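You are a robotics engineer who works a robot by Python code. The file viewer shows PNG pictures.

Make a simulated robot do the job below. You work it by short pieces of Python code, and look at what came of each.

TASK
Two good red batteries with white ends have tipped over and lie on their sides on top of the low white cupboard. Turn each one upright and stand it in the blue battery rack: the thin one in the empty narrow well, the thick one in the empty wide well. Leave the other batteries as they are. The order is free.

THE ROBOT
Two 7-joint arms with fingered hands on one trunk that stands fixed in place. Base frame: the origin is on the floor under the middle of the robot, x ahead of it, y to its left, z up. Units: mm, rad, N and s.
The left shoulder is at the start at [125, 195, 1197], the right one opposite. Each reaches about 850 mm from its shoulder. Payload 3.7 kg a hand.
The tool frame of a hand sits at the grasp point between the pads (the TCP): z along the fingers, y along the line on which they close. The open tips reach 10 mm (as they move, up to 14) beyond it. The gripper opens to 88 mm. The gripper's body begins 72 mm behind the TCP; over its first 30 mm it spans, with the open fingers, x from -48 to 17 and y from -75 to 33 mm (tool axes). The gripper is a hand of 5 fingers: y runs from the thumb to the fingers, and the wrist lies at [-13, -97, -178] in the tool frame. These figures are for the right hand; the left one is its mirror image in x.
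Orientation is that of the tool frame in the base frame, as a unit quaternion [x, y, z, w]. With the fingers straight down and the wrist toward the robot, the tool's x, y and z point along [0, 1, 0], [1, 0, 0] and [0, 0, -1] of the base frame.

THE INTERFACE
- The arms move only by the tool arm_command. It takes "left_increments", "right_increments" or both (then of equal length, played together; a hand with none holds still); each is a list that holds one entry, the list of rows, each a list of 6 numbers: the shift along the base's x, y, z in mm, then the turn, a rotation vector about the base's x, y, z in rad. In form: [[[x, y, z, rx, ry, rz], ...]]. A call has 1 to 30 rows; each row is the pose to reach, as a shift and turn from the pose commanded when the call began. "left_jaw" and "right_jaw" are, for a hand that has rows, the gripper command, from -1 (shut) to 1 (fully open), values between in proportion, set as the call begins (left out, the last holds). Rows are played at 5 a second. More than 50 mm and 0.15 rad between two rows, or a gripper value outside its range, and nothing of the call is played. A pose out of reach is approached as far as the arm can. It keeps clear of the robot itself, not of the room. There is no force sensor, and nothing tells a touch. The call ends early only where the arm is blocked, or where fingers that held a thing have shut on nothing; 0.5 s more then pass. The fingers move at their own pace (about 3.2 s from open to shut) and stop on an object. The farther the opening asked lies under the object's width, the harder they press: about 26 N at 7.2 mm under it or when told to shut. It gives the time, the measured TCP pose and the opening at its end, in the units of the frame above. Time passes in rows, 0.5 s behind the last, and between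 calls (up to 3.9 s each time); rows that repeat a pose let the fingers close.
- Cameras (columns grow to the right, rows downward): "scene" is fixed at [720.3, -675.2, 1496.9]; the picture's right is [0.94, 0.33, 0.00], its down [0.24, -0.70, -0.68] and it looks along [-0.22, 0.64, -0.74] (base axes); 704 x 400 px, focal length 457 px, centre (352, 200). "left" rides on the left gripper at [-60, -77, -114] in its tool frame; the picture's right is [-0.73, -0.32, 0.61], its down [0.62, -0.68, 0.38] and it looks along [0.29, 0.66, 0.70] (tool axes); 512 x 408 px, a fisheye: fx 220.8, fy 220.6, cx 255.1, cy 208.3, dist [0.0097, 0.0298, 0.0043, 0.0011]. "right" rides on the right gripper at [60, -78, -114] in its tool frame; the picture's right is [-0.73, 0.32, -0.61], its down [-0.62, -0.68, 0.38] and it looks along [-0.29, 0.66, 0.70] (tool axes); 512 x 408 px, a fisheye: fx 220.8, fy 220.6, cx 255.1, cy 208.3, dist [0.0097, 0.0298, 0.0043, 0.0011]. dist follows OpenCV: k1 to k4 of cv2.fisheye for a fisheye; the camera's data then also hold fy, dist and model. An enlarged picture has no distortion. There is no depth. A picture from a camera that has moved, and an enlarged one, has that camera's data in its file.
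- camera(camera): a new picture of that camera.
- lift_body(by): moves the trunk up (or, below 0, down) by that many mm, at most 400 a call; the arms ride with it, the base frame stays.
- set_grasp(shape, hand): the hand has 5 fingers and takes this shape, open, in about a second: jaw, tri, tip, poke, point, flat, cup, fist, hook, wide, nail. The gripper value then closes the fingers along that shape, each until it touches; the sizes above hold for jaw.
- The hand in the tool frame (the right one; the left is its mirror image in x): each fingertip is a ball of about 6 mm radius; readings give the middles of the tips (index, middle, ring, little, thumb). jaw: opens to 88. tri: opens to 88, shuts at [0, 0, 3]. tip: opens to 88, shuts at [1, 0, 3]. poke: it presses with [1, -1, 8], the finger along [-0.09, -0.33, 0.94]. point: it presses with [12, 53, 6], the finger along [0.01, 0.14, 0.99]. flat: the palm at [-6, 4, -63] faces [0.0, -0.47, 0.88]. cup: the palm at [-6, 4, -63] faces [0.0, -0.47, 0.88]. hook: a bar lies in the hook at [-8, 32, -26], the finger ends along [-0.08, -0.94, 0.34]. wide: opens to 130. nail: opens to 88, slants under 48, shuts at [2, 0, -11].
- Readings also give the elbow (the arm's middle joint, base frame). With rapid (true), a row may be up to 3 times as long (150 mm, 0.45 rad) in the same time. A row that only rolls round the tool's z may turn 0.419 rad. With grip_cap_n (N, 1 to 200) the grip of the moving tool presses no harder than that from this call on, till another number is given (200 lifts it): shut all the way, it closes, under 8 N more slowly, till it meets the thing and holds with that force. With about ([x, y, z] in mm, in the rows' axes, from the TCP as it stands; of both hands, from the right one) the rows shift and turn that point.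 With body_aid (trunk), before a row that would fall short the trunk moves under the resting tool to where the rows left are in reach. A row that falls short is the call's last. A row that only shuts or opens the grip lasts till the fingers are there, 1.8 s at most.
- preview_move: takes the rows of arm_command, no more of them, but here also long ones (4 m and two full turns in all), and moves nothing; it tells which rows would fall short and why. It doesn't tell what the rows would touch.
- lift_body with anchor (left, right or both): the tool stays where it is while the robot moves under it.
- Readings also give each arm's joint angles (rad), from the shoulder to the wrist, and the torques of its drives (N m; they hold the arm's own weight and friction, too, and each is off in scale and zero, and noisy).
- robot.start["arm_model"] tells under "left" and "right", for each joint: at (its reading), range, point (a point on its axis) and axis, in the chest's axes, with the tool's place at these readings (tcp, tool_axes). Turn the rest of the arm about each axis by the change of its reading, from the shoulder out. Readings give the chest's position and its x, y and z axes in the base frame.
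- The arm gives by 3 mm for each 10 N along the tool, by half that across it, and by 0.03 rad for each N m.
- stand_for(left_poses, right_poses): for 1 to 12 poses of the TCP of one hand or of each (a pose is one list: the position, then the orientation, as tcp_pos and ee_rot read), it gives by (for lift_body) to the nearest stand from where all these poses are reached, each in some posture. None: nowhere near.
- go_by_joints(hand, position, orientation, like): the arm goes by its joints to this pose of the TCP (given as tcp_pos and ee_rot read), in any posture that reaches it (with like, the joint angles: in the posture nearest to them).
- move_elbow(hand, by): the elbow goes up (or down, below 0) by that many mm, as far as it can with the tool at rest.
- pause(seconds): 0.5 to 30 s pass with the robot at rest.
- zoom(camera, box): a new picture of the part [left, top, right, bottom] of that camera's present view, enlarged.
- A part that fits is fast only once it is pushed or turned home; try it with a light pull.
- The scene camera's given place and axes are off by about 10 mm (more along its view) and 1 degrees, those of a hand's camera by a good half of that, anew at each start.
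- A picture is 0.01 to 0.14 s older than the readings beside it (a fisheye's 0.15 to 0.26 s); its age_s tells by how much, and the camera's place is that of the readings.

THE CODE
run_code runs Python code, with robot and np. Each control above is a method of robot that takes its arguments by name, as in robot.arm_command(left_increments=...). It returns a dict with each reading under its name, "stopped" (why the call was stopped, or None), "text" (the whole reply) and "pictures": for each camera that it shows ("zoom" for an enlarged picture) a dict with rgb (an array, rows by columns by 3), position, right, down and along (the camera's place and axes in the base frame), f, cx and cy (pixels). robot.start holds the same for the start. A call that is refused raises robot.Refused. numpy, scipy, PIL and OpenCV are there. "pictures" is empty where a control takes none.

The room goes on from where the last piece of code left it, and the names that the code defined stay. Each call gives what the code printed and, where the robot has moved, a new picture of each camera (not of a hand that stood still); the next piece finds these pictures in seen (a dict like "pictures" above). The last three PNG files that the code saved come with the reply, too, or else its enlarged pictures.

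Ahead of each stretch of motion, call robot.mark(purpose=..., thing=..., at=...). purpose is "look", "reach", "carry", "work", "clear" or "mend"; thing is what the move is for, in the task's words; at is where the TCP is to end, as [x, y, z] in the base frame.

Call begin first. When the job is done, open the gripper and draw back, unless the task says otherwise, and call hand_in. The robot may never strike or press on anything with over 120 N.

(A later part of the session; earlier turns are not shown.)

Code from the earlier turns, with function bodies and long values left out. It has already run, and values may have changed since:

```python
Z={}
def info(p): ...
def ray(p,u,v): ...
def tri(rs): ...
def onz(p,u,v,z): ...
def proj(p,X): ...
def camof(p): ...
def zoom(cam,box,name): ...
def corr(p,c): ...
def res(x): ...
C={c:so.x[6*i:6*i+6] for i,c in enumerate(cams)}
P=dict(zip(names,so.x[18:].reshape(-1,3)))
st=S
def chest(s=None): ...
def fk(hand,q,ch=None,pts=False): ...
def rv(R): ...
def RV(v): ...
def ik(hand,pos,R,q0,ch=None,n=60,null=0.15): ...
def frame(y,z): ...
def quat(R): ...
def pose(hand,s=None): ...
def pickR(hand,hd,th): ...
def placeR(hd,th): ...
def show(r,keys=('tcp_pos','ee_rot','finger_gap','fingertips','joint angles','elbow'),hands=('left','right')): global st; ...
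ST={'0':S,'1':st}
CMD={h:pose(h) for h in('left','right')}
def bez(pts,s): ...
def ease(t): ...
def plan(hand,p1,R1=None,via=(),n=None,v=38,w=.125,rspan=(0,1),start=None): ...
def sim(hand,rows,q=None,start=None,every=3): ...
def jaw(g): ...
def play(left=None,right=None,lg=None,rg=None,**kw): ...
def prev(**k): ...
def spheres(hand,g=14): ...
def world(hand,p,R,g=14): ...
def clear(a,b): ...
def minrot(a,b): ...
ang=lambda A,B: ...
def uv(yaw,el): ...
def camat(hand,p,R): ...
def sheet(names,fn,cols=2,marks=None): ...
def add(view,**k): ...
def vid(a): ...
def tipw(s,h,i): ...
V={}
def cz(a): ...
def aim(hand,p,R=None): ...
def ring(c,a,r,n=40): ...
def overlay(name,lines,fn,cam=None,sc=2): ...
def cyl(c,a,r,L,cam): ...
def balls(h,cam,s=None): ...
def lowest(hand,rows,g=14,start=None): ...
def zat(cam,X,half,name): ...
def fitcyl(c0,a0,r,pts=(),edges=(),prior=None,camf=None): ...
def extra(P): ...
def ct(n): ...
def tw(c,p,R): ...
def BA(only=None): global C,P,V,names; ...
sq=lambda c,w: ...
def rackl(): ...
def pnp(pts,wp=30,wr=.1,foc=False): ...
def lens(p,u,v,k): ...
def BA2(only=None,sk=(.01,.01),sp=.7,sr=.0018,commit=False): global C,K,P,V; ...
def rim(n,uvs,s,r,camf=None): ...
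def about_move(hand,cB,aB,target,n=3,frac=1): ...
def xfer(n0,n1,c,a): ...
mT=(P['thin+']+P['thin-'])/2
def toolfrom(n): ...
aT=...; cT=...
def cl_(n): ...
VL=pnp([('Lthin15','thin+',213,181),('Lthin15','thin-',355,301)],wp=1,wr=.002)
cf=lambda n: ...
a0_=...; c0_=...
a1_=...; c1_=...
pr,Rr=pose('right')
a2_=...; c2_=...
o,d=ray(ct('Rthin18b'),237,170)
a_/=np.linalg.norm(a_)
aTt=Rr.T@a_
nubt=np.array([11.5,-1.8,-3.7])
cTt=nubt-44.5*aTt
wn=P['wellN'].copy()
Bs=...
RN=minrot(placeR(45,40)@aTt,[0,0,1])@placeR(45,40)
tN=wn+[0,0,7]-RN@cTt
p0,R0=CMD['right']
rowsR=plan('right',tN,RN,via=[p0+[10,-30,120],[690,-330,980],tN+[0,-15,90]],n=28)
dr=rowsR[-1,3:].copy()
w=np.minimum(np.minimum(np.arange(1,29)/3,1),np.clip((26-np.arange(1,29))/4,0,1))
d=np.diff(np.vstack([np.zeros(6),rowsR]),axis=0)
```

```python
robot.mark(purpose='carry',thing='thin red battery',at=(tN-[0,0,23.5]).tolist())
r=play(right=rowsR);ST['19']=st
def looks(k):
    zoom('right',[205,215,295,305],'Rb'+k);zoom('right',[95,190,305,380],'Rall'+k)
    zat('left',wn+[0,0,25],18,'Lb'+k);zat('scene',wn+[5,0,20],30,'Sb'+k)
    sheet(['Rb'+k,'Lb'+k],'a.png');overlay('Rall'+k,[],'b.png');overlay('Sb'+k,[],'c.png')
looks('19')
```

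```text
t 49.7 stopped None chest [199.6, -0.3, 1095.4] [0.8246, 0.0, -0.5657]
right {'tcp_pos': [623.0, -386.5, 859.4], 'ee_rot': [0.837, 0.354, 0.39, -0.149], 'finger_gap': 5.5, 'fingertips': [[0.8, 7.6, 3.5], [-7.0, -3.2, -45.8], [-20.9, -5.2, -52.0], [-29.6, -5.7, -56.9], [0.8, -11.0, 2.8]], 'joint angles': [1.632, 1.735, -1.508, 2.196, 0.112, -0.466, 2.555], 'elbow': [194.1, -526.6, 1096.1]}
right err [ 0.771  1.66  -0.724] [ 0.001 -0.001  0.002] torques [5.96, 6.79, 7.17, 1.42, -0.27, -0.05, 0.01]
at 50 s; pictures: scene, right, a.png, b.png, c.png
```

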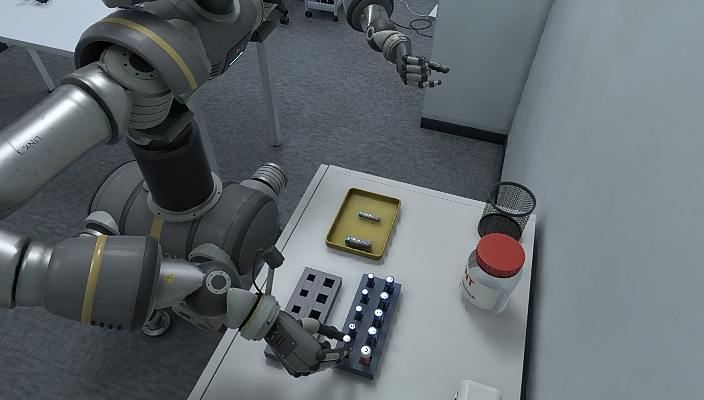

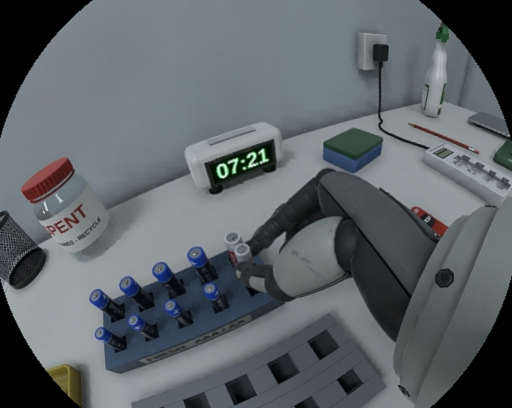

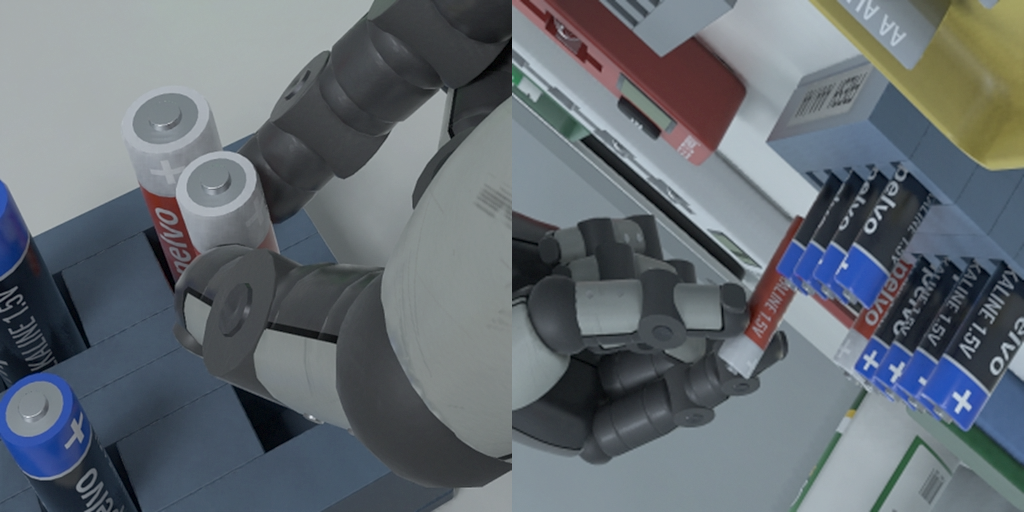

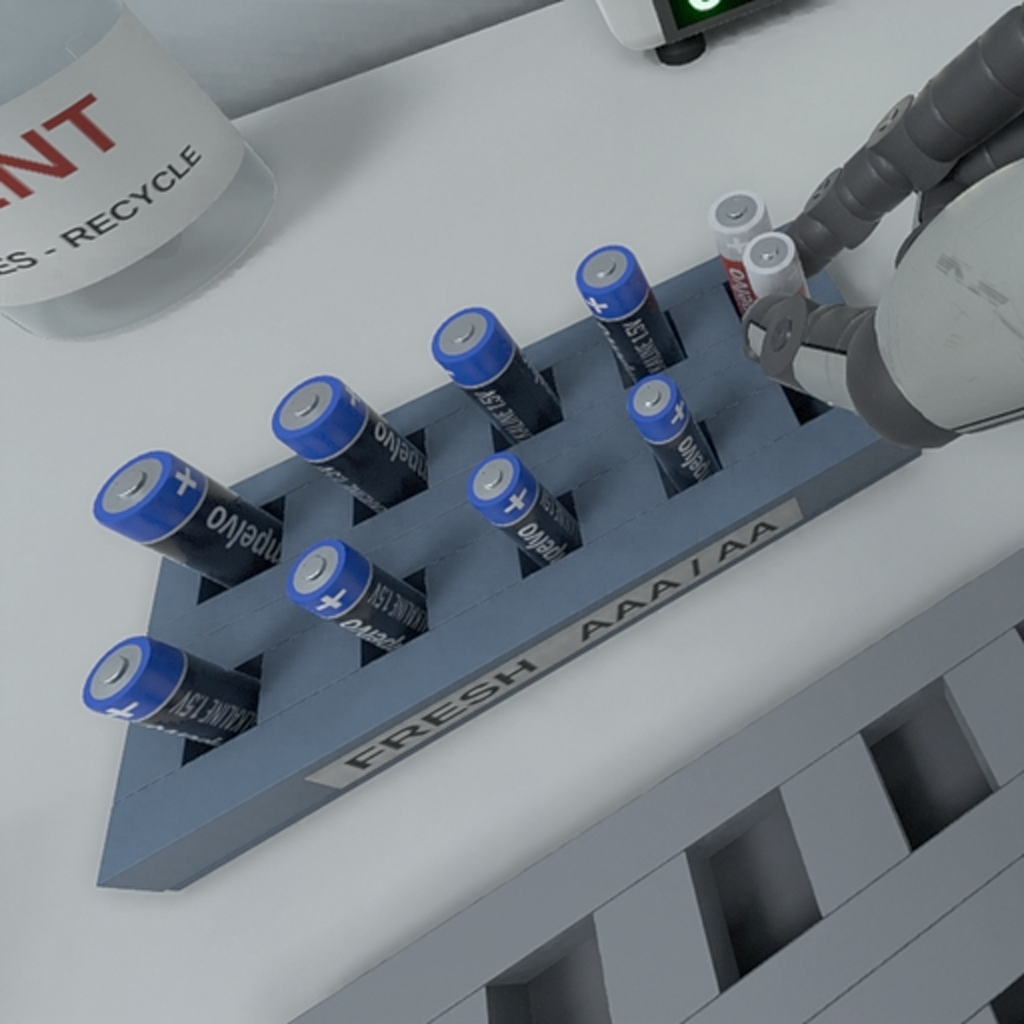

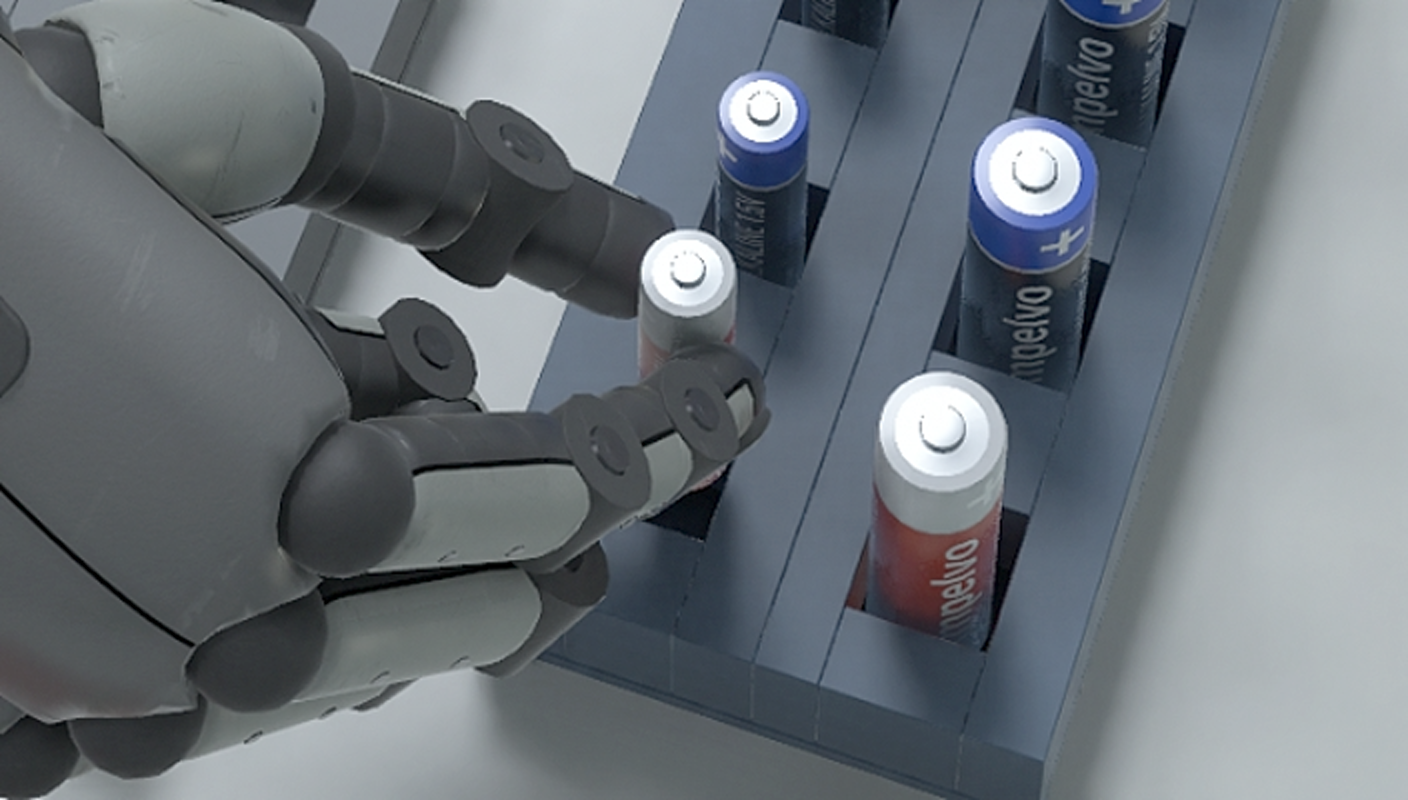

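```python
P['na']=wn+[-6.5,6.5,0];P['nb']=wn+[6.5,-6.5,0]
V[vid('Rb19')]=pnp([('Rall19','c3',48.5,442.5),('Rall19','n4',57,334.5),('Rall19','w4',65.5,241.5),('Rall19','n1',326,198),('Rall19','w1',302,133),('Rb19','na',267,453),('Rb19','n1',32,402),('Rb19','wa',142,231)],wp=3,wr=.005)
print(proj(cz('Sb19'),[P['n1'],P['w1'],P['nb']])*2)
pv,Rv=toolfrom('Rb19');print('in-hand model',pv+Rv@cTt,Rv@aTt,pv+Rv@nubt,'well',wn)
print(tri([ray(cz('Rb19'),215,177),ray(cz('Sb19'),343.7,133.7)]),tri([ray(cz('Rb19'),164,112),ray(cz('Sb19'),470.7,213.2)]),tri([ray(cz('Rb19'),32,402),ray(cz('Sb19'),381.2,53.2)]))
V[vid('Lb19')]=pnp([('Lb19','c1',256,142),('Lb19','c3',356,119)],wp=2,wr=.003)
c19,a19=fitcyl(pv+Rv@cTt,Rv@aTt,5.25,pts=[('Rb19',215,177,44.5),('Sb19',343.7,133.7,44.5)],edges=[('Sb19',319,187),('Sb19',367.3,170),('Rb19',196,250),('Rb19',276,250),('Lb19',207,352),('Lb19',285,219),('Lb19',237,379),('Lb19',281,303)],prior=lambda c,a:np.r_[rim('Sb19',[(355.7,241.7),(361,234)],.3,5.1)(c,a),10*(a-Rv@aTt)])
print(c19,a19)
LL=cyl(c19,a19,5.25,43.3,cz('Lb19'))+cyl(P['n1']-[0,0,44.5],np.array([0,0,1.]),5.25,43.3,cz('Lb19'))+cyl(P['n4']-[0,0,44.5],np.array([0,0,1.]),5.25,43.3,cz('Lb19'))
overlay('Lb19',LL+rackl()[:1],'a.png')
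for n in('Sb19','Rb19'):overlay(n,cyl(c19,a19,5.25,43.3,cz(n))+rackl()[:5],n+'.png')
```

```text
pnp res [-0.1 -0.3 -0.5 -0.  -0.7  0.1 -0.5 -0.9 -0.2 -0.2 -1.9 -1.2  1.3  1.7  1.4 -0.2]
x [ 0.608  1.803 -0.847  0.005 -0.003  0.004  0.   ] world shift [-1.86   0.35  -0.869]
[[ 763.822  109.247]
 [1035.743  169.416]
 [ 704.602  539.513]]
in-hand model [ 626.018 -382.907  826.225] [-0.007 -0.002  1.   ] [ 625.707 -382.977  870.724] well [ 624.077 -383.35   819.697]
(array([ 626.025, -382.967,  870.562]), [0.0, 0.0]) (array([ 655.539, -383.773,  854.089]), [0.0, 0.0]) (array([ 624.139, -351.427,  848.193]), [0.0, 0.0])
pnp res [-1.1  0.1  1.  -0. ]
x [ 2.782  0.842  0.153 -0.001 -0.002 -0.001 -0.   ] world shift [ 2.479  1.138 -1.016]
res [ 0.03 -0.01  0.02 -0.01 -0.08 -0.04  0.19 -0.01 -0.17 -0.21  0.03 -0.32  0.01 -0.06  0.18 -0.33  0.05 -0.01  0.  ]
[ 626.032 -382.865  826.145] [-0.002 -0.003  1.   ]
at 50 s; pictures: a.png, Sb19.png, Rb19.png
```

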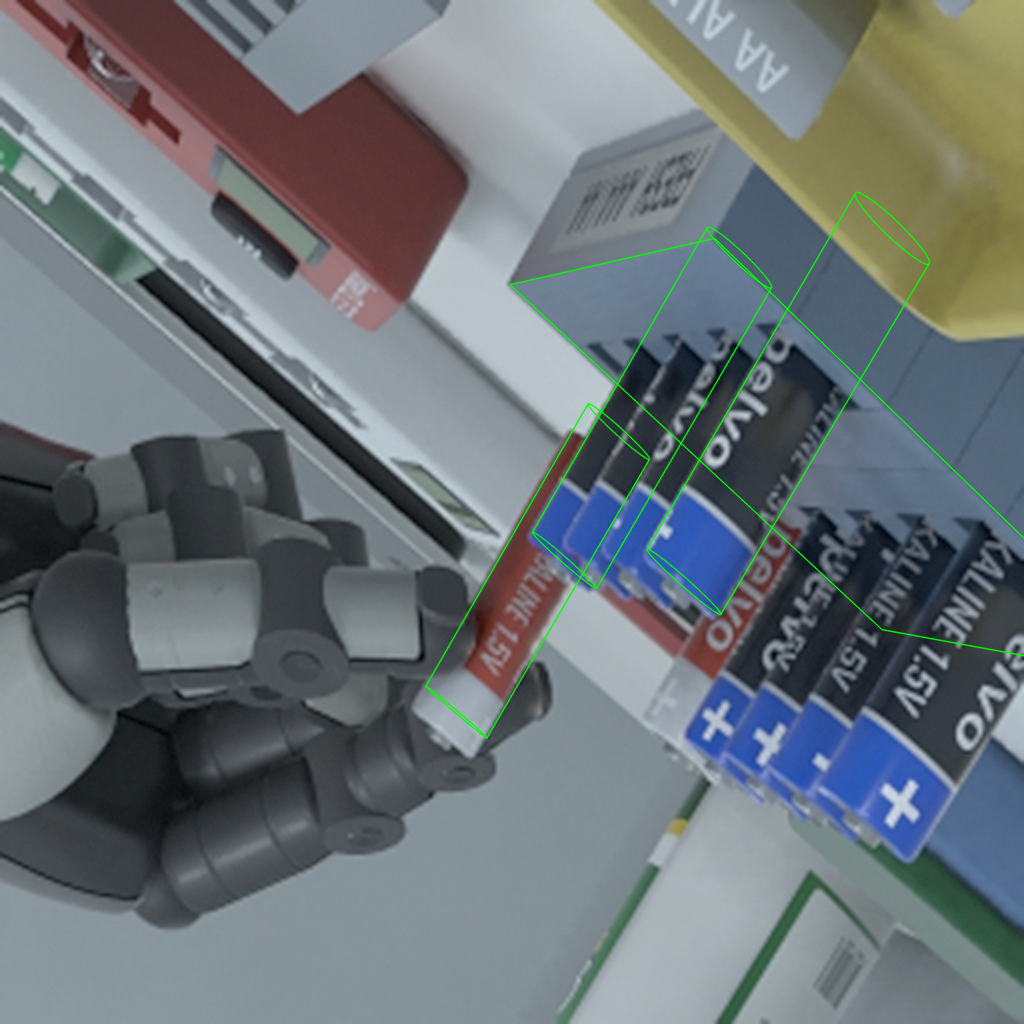

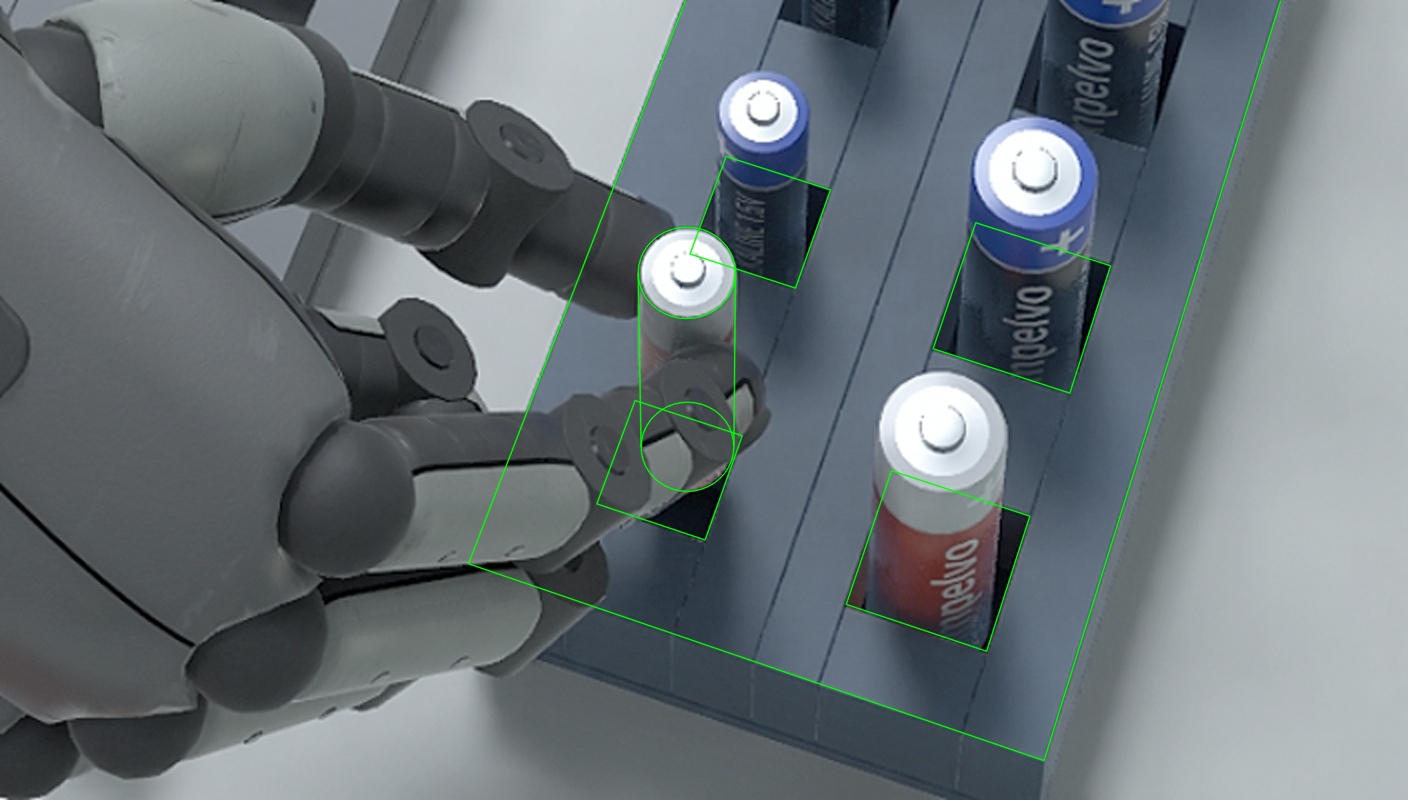

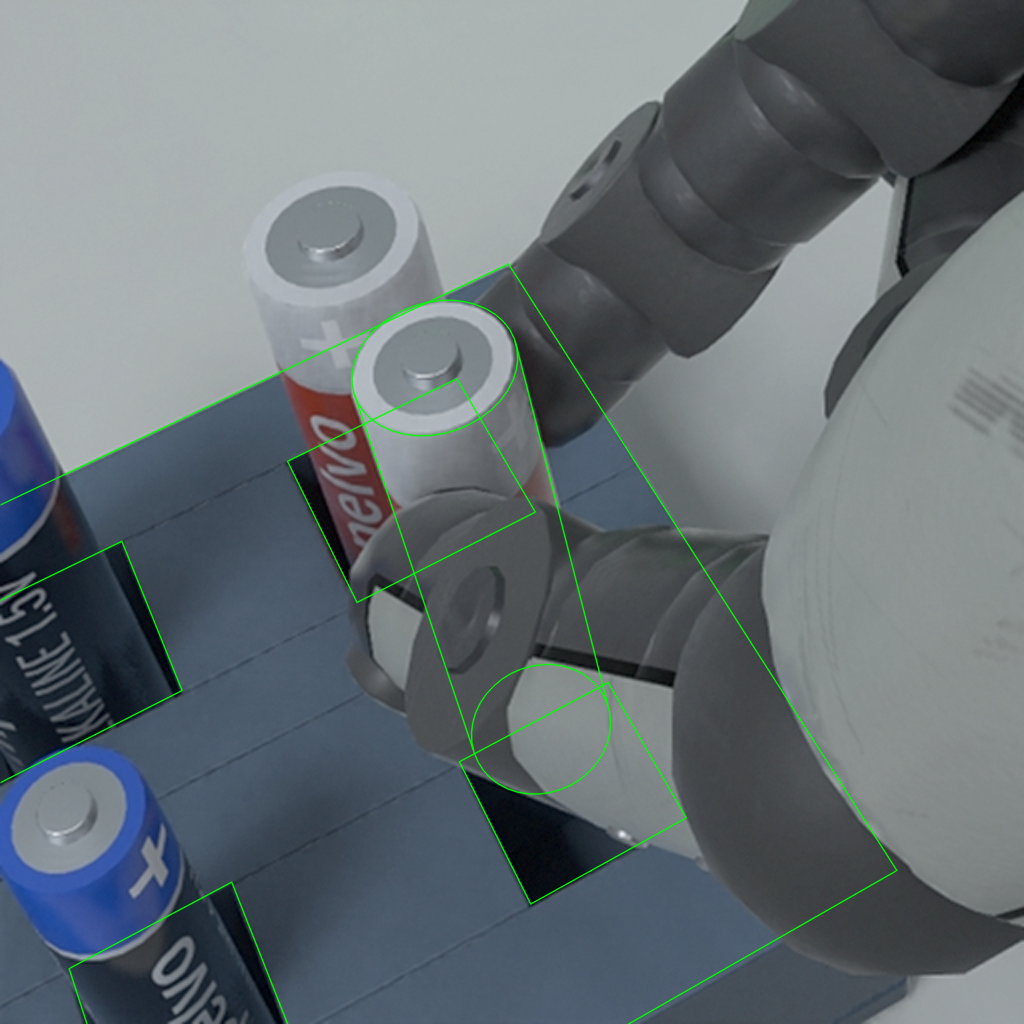

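```python
print([(n,Z[n]['age_s']) for n in('Rb19','Rall19','Lb19','Sb19')])
show(robot.pause(seconds=.5),hands=['right'])
looks('20')
```

```text
[('Rb19', 0.18), ('Rall19', 0.18), ('Lb19', 0.25), ('Sb19', 0.031)]
t 50.2 stopped None chest [199.5, -0.2, 1095.5] [0.8247, 0.0, -0.5655]
right {'tcp_pos': [622.9, -386.2, 859.6], 'ee_rot': [0.837, 0.354, 0.389, -0.149], 'finger_gap': 5.5, 'fingertips': [[0.8, 7.6, 3.5], [-7.0, -3.2, -45.8], [-20.9, -5.2, -52.0], [-29.6, -5.7, -56.9], [0.8, -11.0, 2.8]], 'joint angles': [1.63, 1.735, -1.506, 2.196, 0.113, -0.468, 2.553], 'elbow': [194.1, -526.6, 1096.1]}
at 50 s; pictures: scene, a.png, b.png, c.png
```

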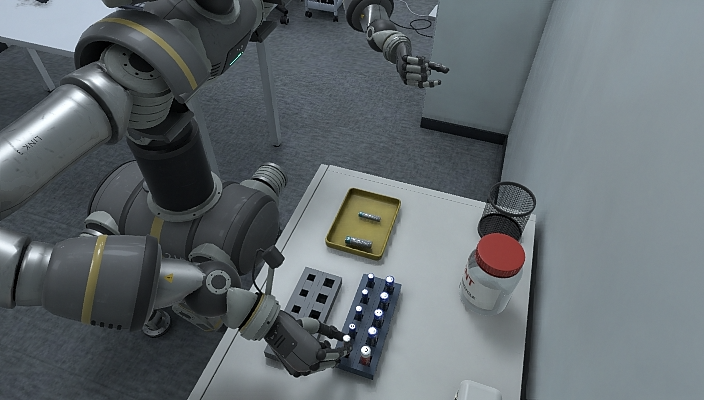

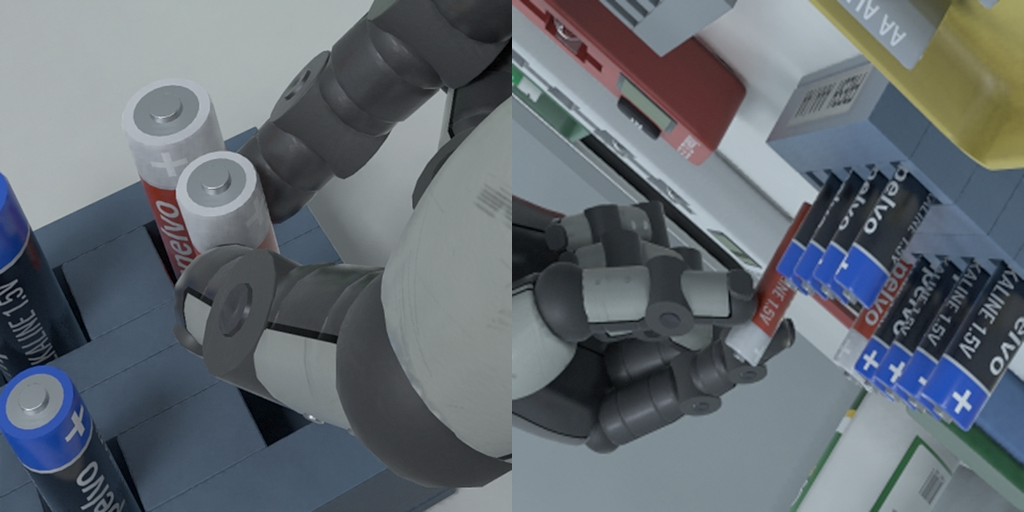

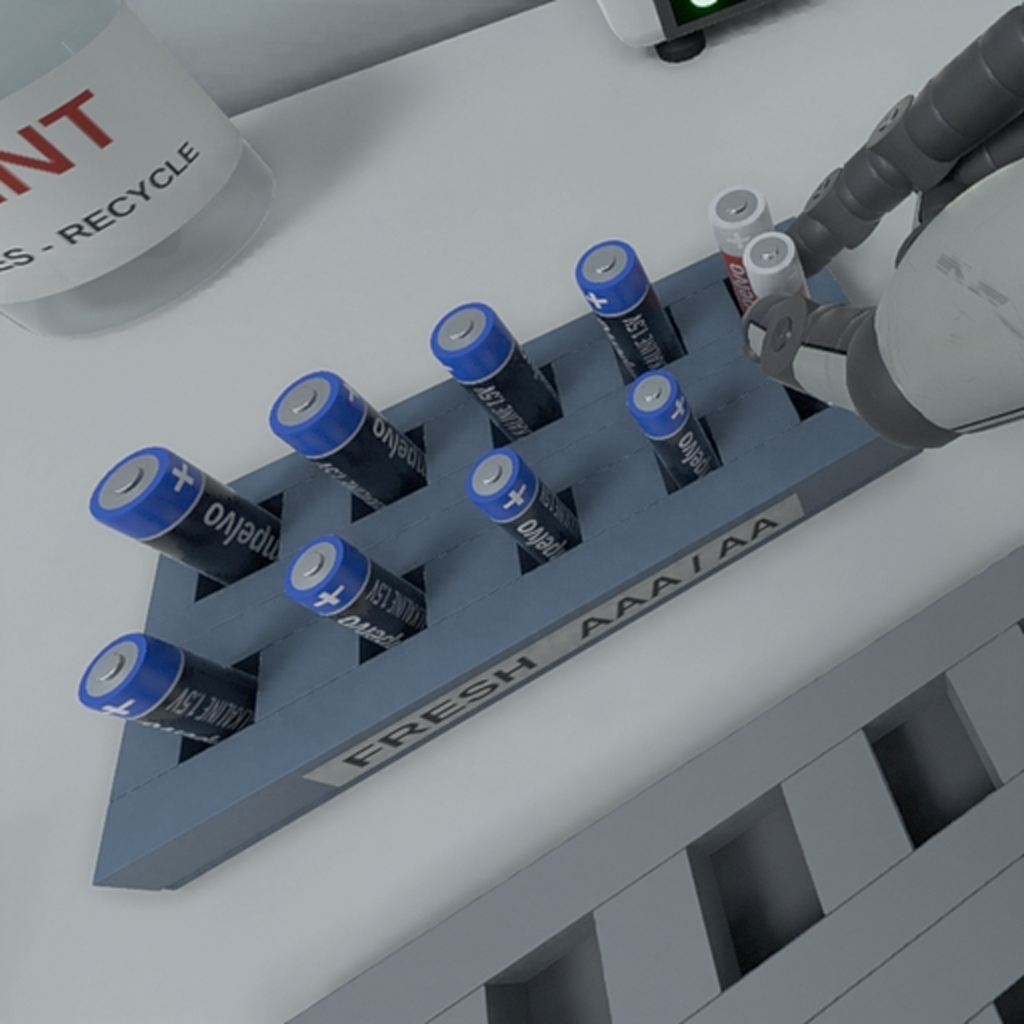

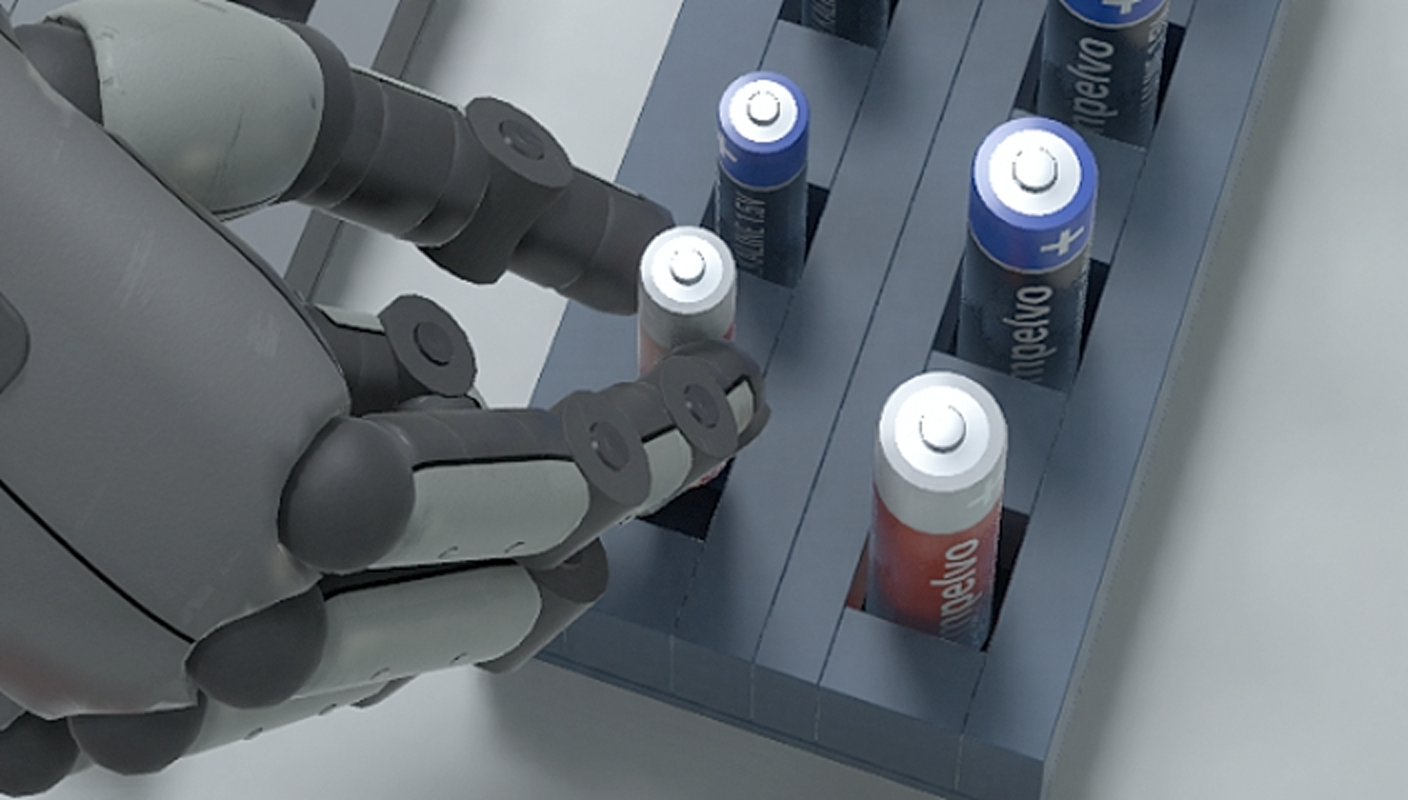

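```python
V[vid('Rb20')]=pnp([('Rall20','c3',46.5,442),('Rall20','n4',55.3,333.2),('Rall20','w4',63.7,239.8),('Rall20','n1',326.3,195.5),('Rall20','w1',302,130.5),('Rb20','na',269,446),('Rb20','n1',33,394),('Rb20','wa',143,224)],wp=3,wr=.005)
pv,Rv=toolfrom('Rb20');print('in-hand model',pv+Rv@cTt,Rv@aTt,pv+Rv@nubt,'well',wn)
V[vid('Lb20')]=pnp([('Lb20','c1',256,142),('Lb20','c3',356,119)],wp=2,wr=.003)
print(tri([ray(cz('Rb20'),215,177),ray(cz('Sb20'),343.4,132)]),tri([ray(cz('Rb20'),215,177),ray(cz('Sb20'),343.4,132),ray(cz('Lb20'),227,356)]))
c20,a20=fitcyl(pv+Rv@cTt,Rv@aTt,5.25,pts=[('Rb20',215,177,44.5),('Sb20',343.4,132,44.5)],edges=[('Sb20',319,187),('Sb20',367.2,168),('Rb20',196,250),('Rb20',276,250),('Lb20',214,341),('Lb20',292,205),('Lb20',245,366),('Lb20',284,298)],prior=lambda c,a:np.r_[rim('Sb20',[(355.5,240),(361,232)],.3,5.1)(c,a),10*(a-Rv@aTt)])
print(c20,a20,wn-c20)
```

```text
pnp res [ 0.1 -0.3 -0.7 -0.2 -0.7 -0.1 -0.5 -0.9 -0.2 -0.3 -1.7 -1.3  1.2  1.8  1.3 -0.1]
x [ 0.294  3.106  0.357  0.004 -0.002  0.005  0.   ] world shift [-1.582  0.841 -2.58 ]
in-hand model [ 626.06  -382.303  824.553] [-0.006 -0.002  1.   ] [ 625.779 -382.382  869.054] well [ 624.077 -383.35   819.697]
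pnp res [-1.2  0.1  1.  -0. ]
x [ 2.882  0.808  0.127 -0.001 -0.002 -0.001 -0.   ] world shift [ 2.527  1.167 -1.108]
(array([ 625.634, -382.215,  869.521]), [0.1, 0.1]) (array([ 625.628, -382.235,  869.658]), [0.1, 0.1, 0.1])
res [-0.01  0.16 -0.03  0.12  0.1   0.03  0.18 -0.04 -0.26 -0.16 -0.17 -0.31  0.14  0.08  0.11 -0.35  0.09 -0.01 -0.  ]
[ 625.685 -382.145  825.024] [ 0.002 -0.003  1.   ] [-1.607 -1.206 -5.326]
at 50 s; pictures: none, as the robot has not moved
```

```python
r=play(right=[[-1.1,-.8,-1.8,0,0,0],[-1.6,-1.2,-3.3,0,0,0],[-1.6,-1.2,-3.8,0,0,0]])
looks('21');print(proj(cz('Sb21'),[[wn[0],wn[1],865.7]])*2)
```

```text
t 51.0 stopped None chest [199.5, -0.2, 1095.5] [0.8247, 0.0, -0.5655]
right {'tcp_pos': [620.5, -390.3, 857.4], 'ee_rot': [0.837, 0.354, 0.389, -0.149], 'finger_gap': 5.5, 'fingertips': [[0.8, 7.6, 3.5], [-7.0, -3.2, -45.8], [-20.9, -5.2, -52.0], [-29.6, -5.7, -56.9], [0.8, -11.0, 2.8]], 'joint angles': [1.632, 1.74, -1.52, 2.192, 0.087, -0.459, 2.574], 'elbow': [194.2, -526.8, 1098.3]}
right err [-0.129 -0.94   1.076] [0.    0.    0.003] torques [6.28, 7.51, 7.12, 1.45, -0.3, -0.03, 0.04]
[[668.875 285.545]]
at 51 s; pictures: scene, right, a.png, b.png, c.png
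```

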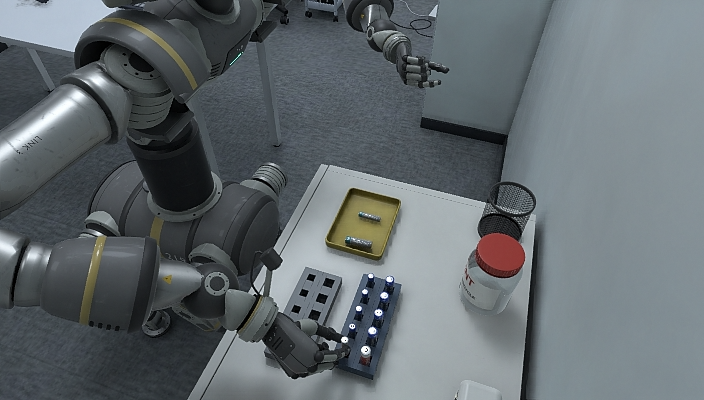

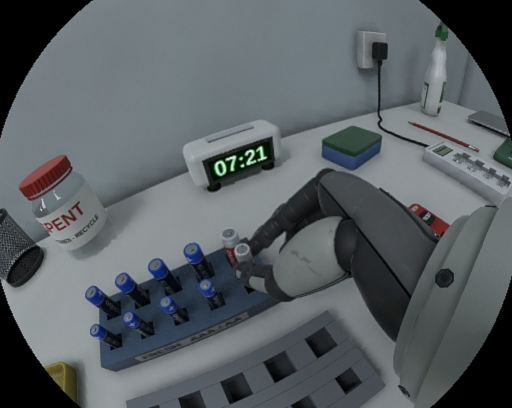

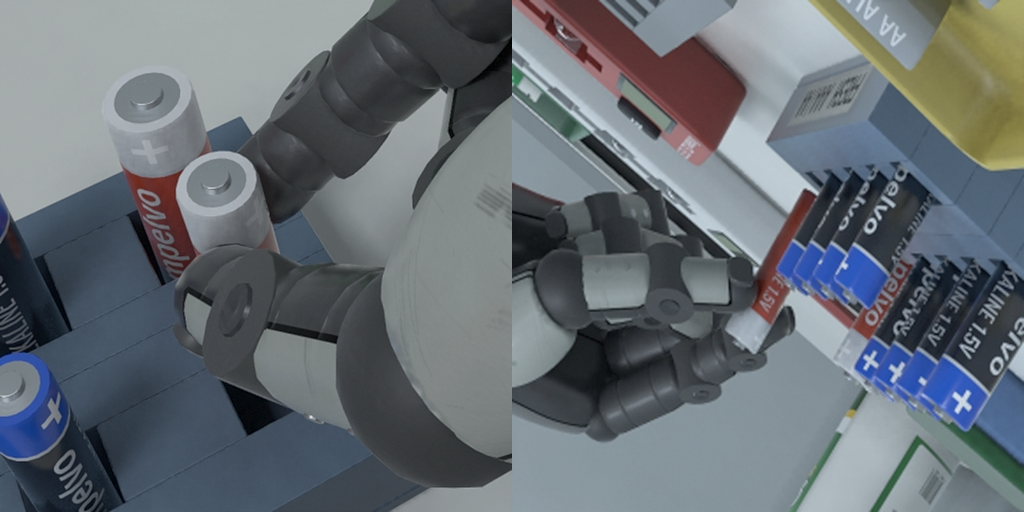

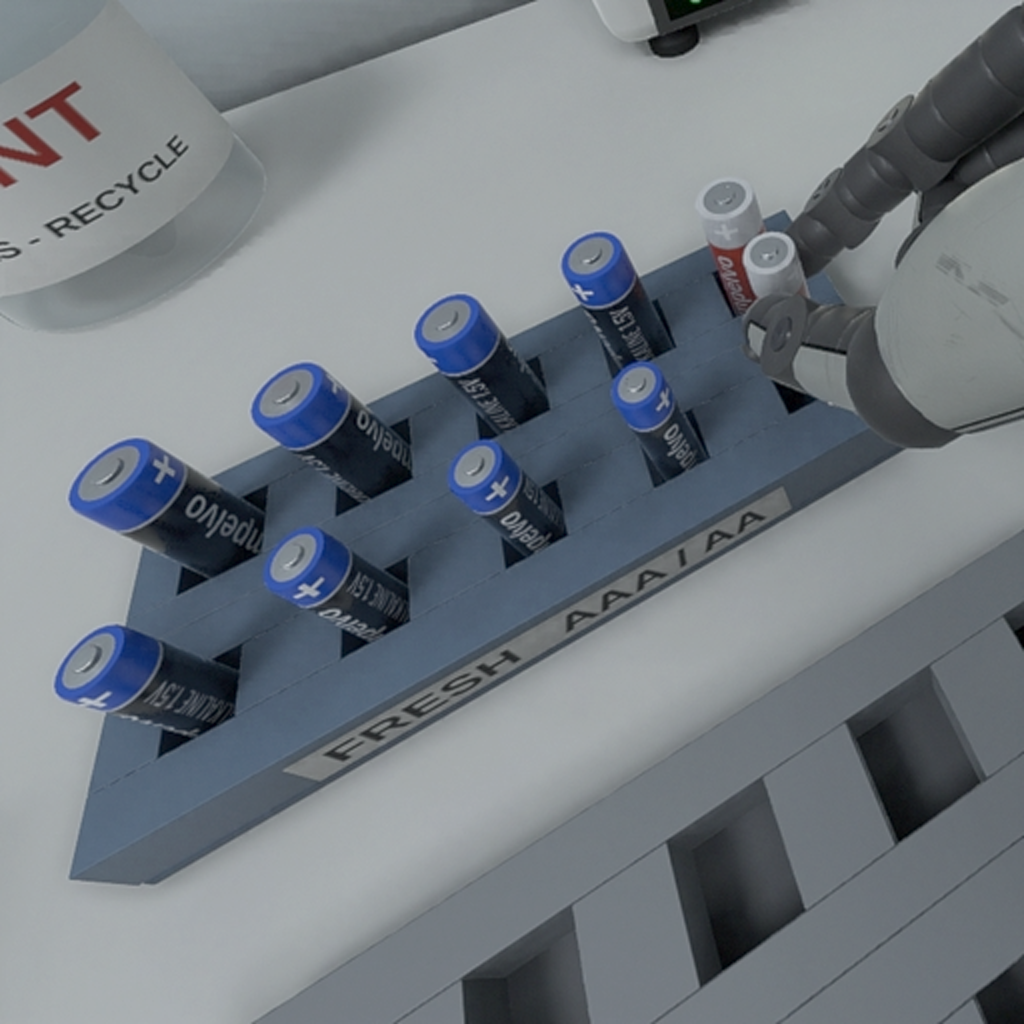

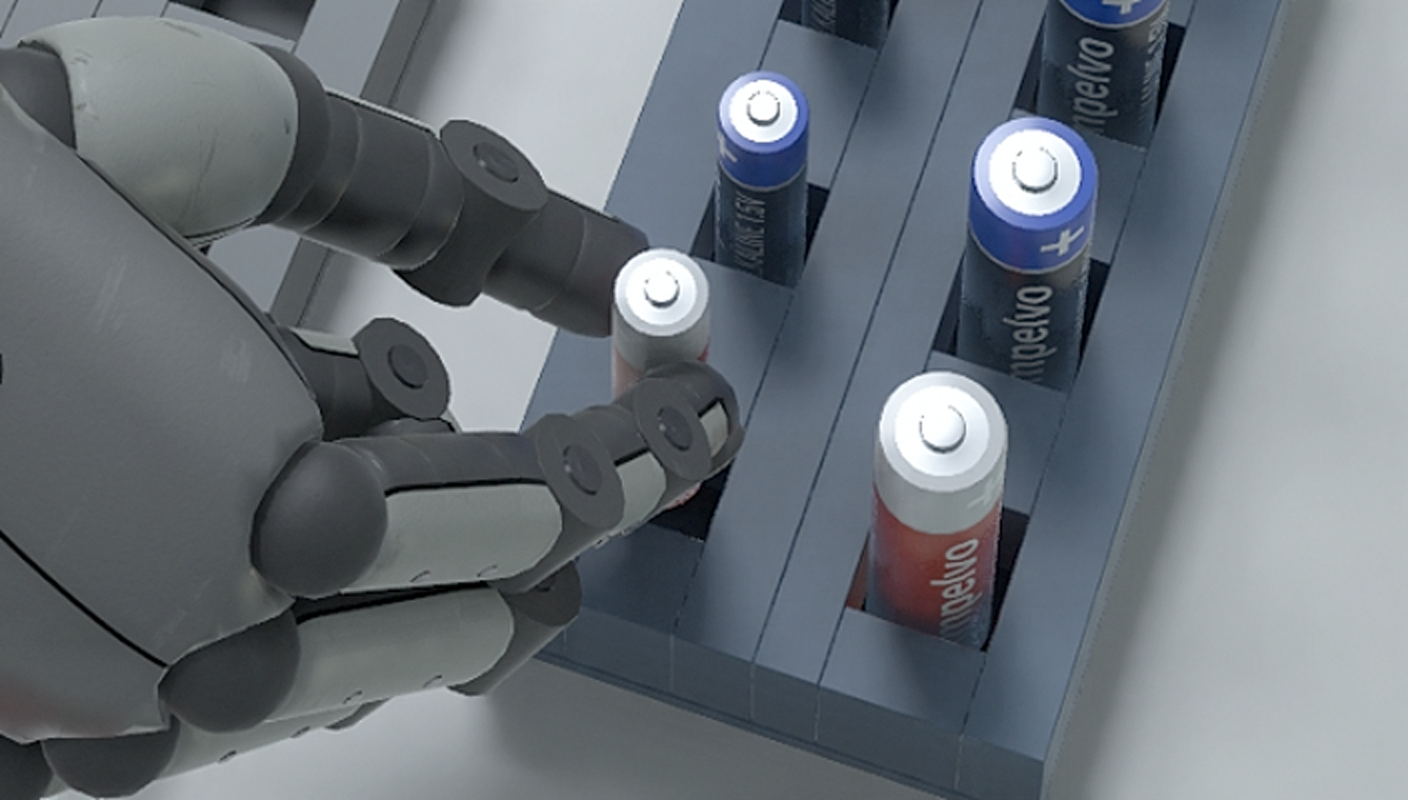

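```python
V[vid('Rb21')]=pnp([('Rall21','c3',35,439.5),('Rall21','n4',43.5,328.5),('Rall21','w4',54,235.3),('Rall21','n1',318.5,191),('Rall21','w1',295.5,126.5),('Rb21','na',248,436),('Rb21','n1',9,380),('Rb21','wa',126,214)],wp=3,wr=.005)
pv,Rv=toolfrom('Rb21');print('in-hand model',pv+Rv@cTt,Rv@aTt,pv+Rv@nubt,'well',wn)
V[vid('Lb21')]=V[vid('Lb20')]
print(tri([ray(cz('Rb21'),215,177),ray(cz('Sb21'),330.3,143)]),tri([ray(cz('Rb21'),215,177),ray(cz('Sb21'),330.3,143),ray(cz('Lb21'),226,343.5)]))
```

```text
pnp res [-0.4 -1.  -0.5  0.1 -0.6  0.  -0.6 -0.7 -0.6 -0.4 -0.9 -2.1  0.8  2.4  1.3  0.2]
x [-0.064  0.742 -0.131  0.008  0.     0.003  0.   ] world shift [-0.475  0.373 -0.454]
in-hand model [ 624.502 -384.33   821.985] [-0.01  -0.001  1.   ] [ 624.073 -384.376  866.483] well [ 624.077 -383.35   819.697]
(array([ 623.518, -384.308,  867.265]), [0.1, 0.1]) (array([ 623.707, -384.291,  867.18 ]), [0.1, 0.3, 0.3])
at 51 s; pictures: none, as the robot has not moved
```

```python
r=play(right=[[.25,.5,-1.2,0,0,0],[.3,.55,-3,0,0,0],[.3,.55,-5,0,0,0],[.3,.55,-6.5,0,0,0]])
looks('22');print(proj(cz('Sb22'),[[wn[0],wn[1],860]])*2)
```

```text
t 52.1 stopped None chest [199.5, -0.2, 1095.4] [0.8247, 0.0, -0.5656]
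right {'tcp_pos': [621.0, -390.4, 850.5], 'ee_rot': [0.837, 0.353, 0.39, -0.149], 'finger_gap': 5.5, 'fingertips': [[0.8, 7.6, 3.5], [-7.0, -3.2, -45.8], [-20.9, -5.2, -52.0], [-29.6, -5.7, -56.9], [0.8, -11.0, 2.8]], 'joint angles': [1.635, 1.728, -1.543, 2.182, 0.044, -0.459, 2.609], 'elbow': [196.3, -529.2, 1094.8]}
right err [ 0.071 -1.59   0.676] [ 0.002 -0.001  0.001] torques [6.16, 6.63, 6.98, 1.48, -0.28, 0.0, 0.01]
[[668.935 309.313]]
at 52 s; pictures: scene, right, a.png, b.png, c.png
```

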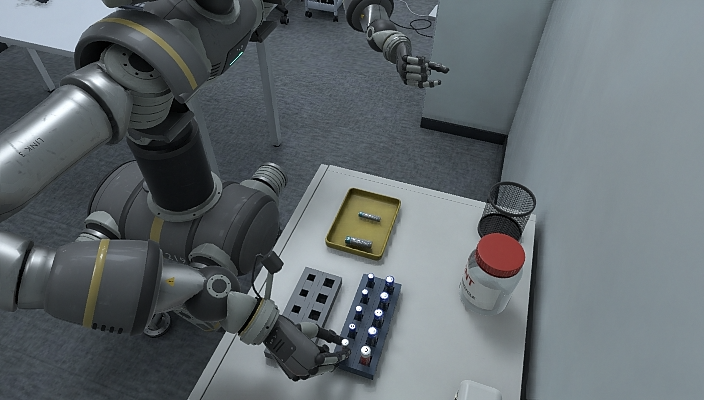

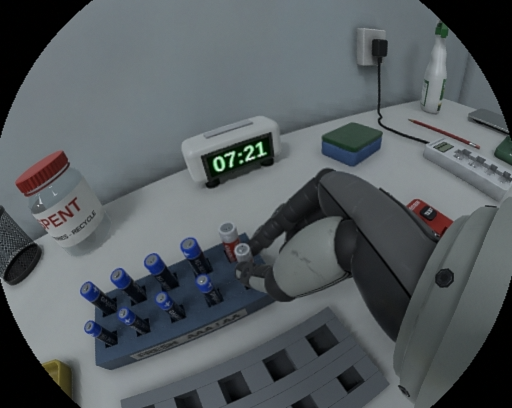

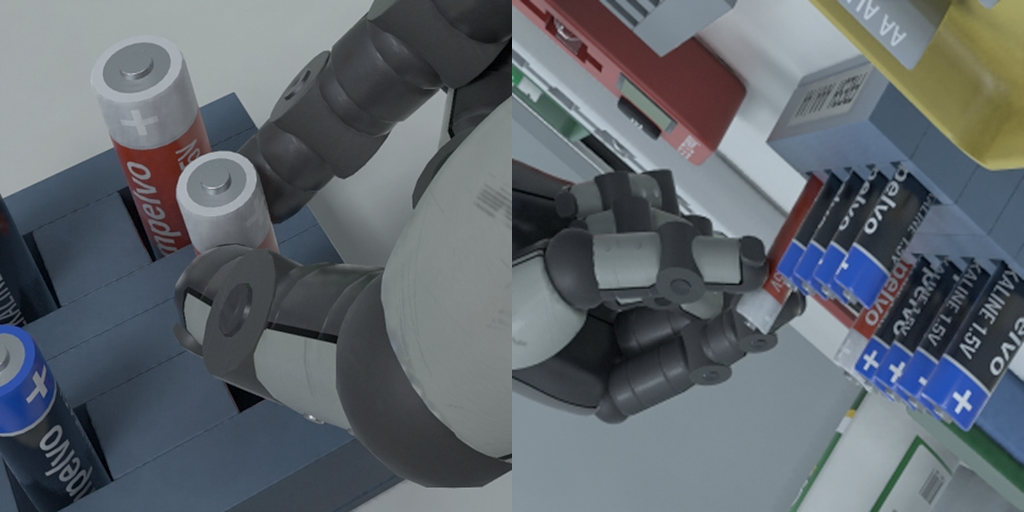

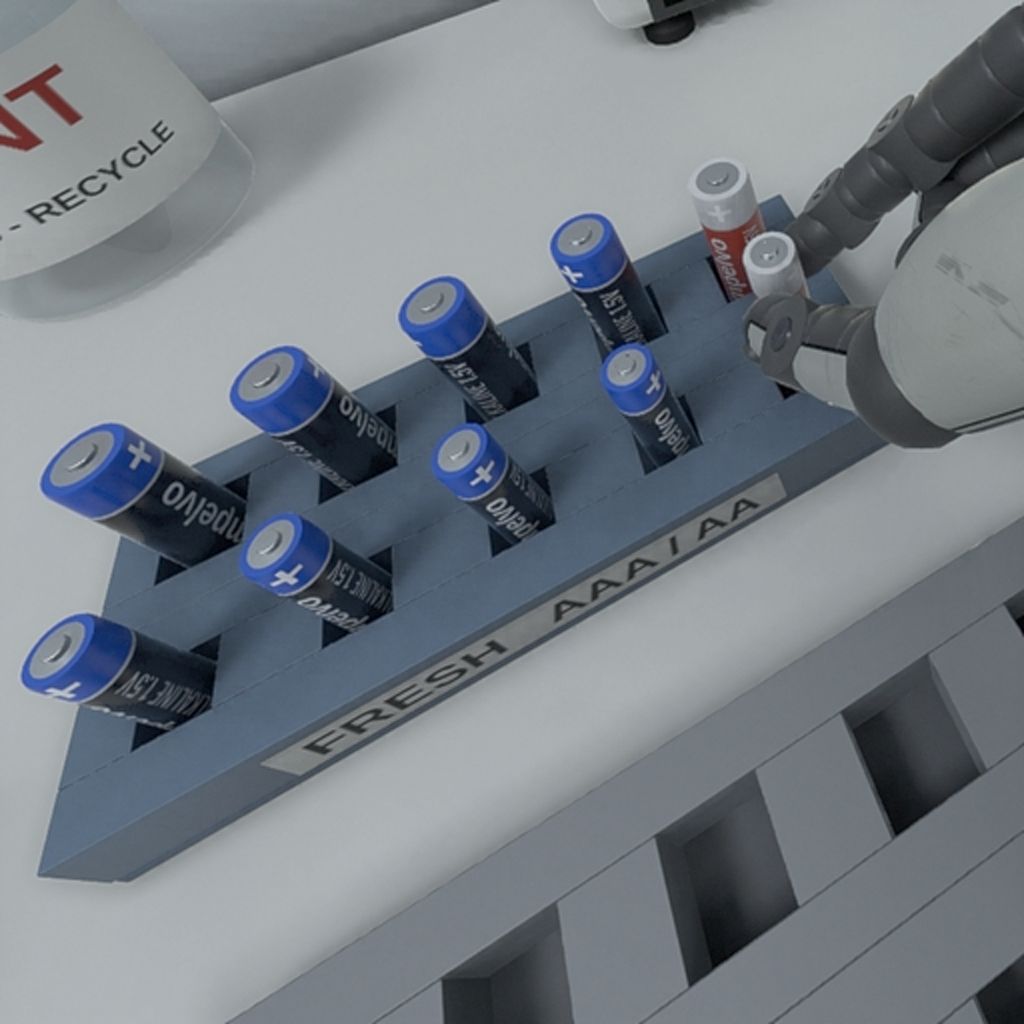

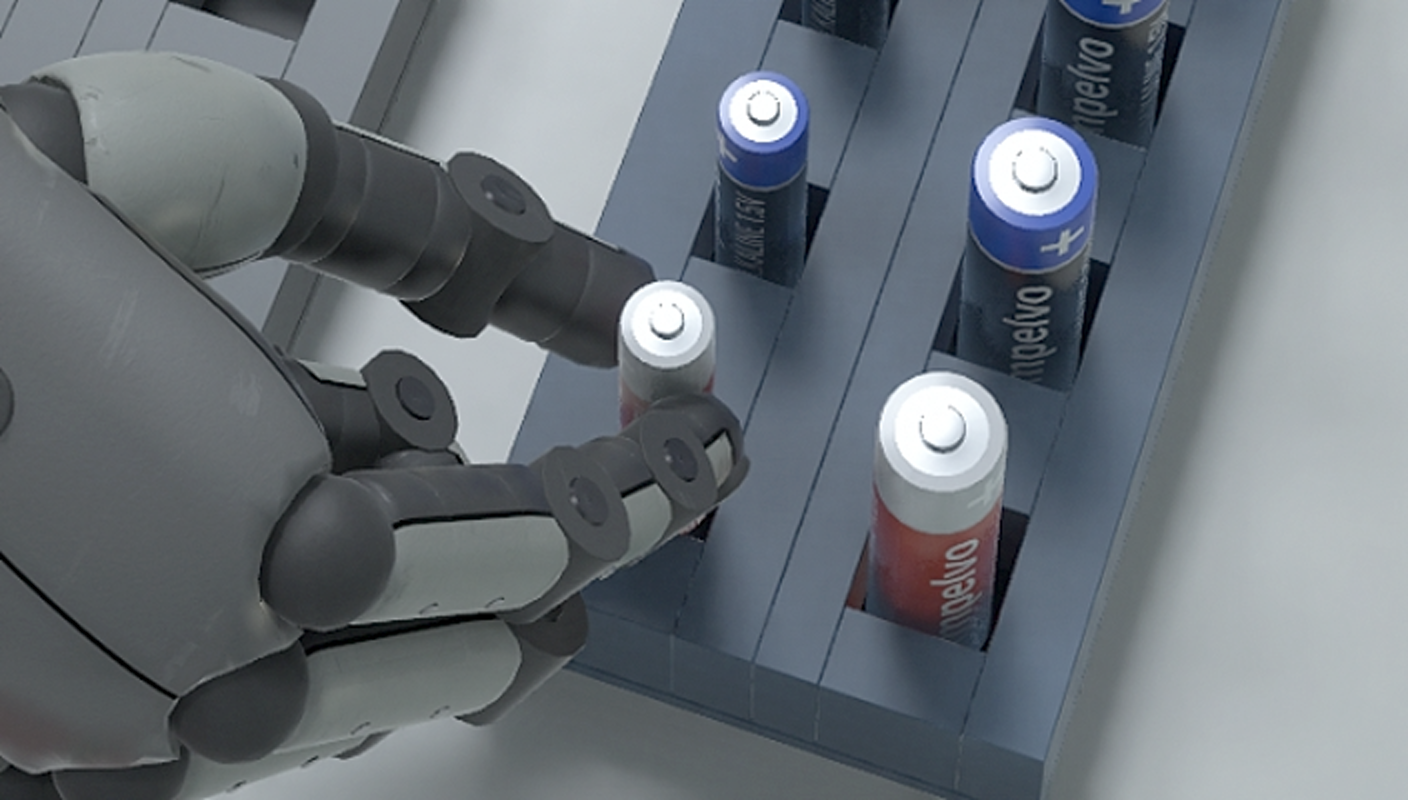

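```python
p0,R0=CMD['right']
r=play(right=plan('right',p0+[0,.6,-12],n=4))
looks('23');print(proj(cz('Sb23'),[[wn[0],wn[1],P['n1'][2]]])*2,proj(corr(Z['Lb23'],C['left']+V[vid('Lb20')]),[[wn[0],wn[1],P['n1'][2]]]))
```

```text
t 53.3 stopped None chest [199.5, -0.2, 1095.5] [0.8247, 0.0, -0.5655]
right {'tcp_pos': [620.4, -388.1, 838.8], 'ee_rot': [0.837, 0.355, 0.39, -0.148], 'finger_gap': 5.5, 'fingertips': [[0.8, 7.6, 3.5], [-7.0, -3.2, -45.8], [-20.9, -5.2, -52.0], [-29.6, -5.7, -56.9], [0.8, -11.0, 2.8]], 'joint angles': [1.637, 1.707, -1.58, 2.166, -0.031, -0.464, 2.672], 'elbow': [204.6, -526.8, 1093.3]}
right err [-0.529  0.11   0.976] [-0.001 -0.002  0.003] torques [5.84, 6.48, 6.47, 1.11, -0.29, -0.11, 0.05]
[[669.064 360.471]] [[263.006 280.676]]
at 53 s; pictures: scene, right, a.png, b.png, c.png
```

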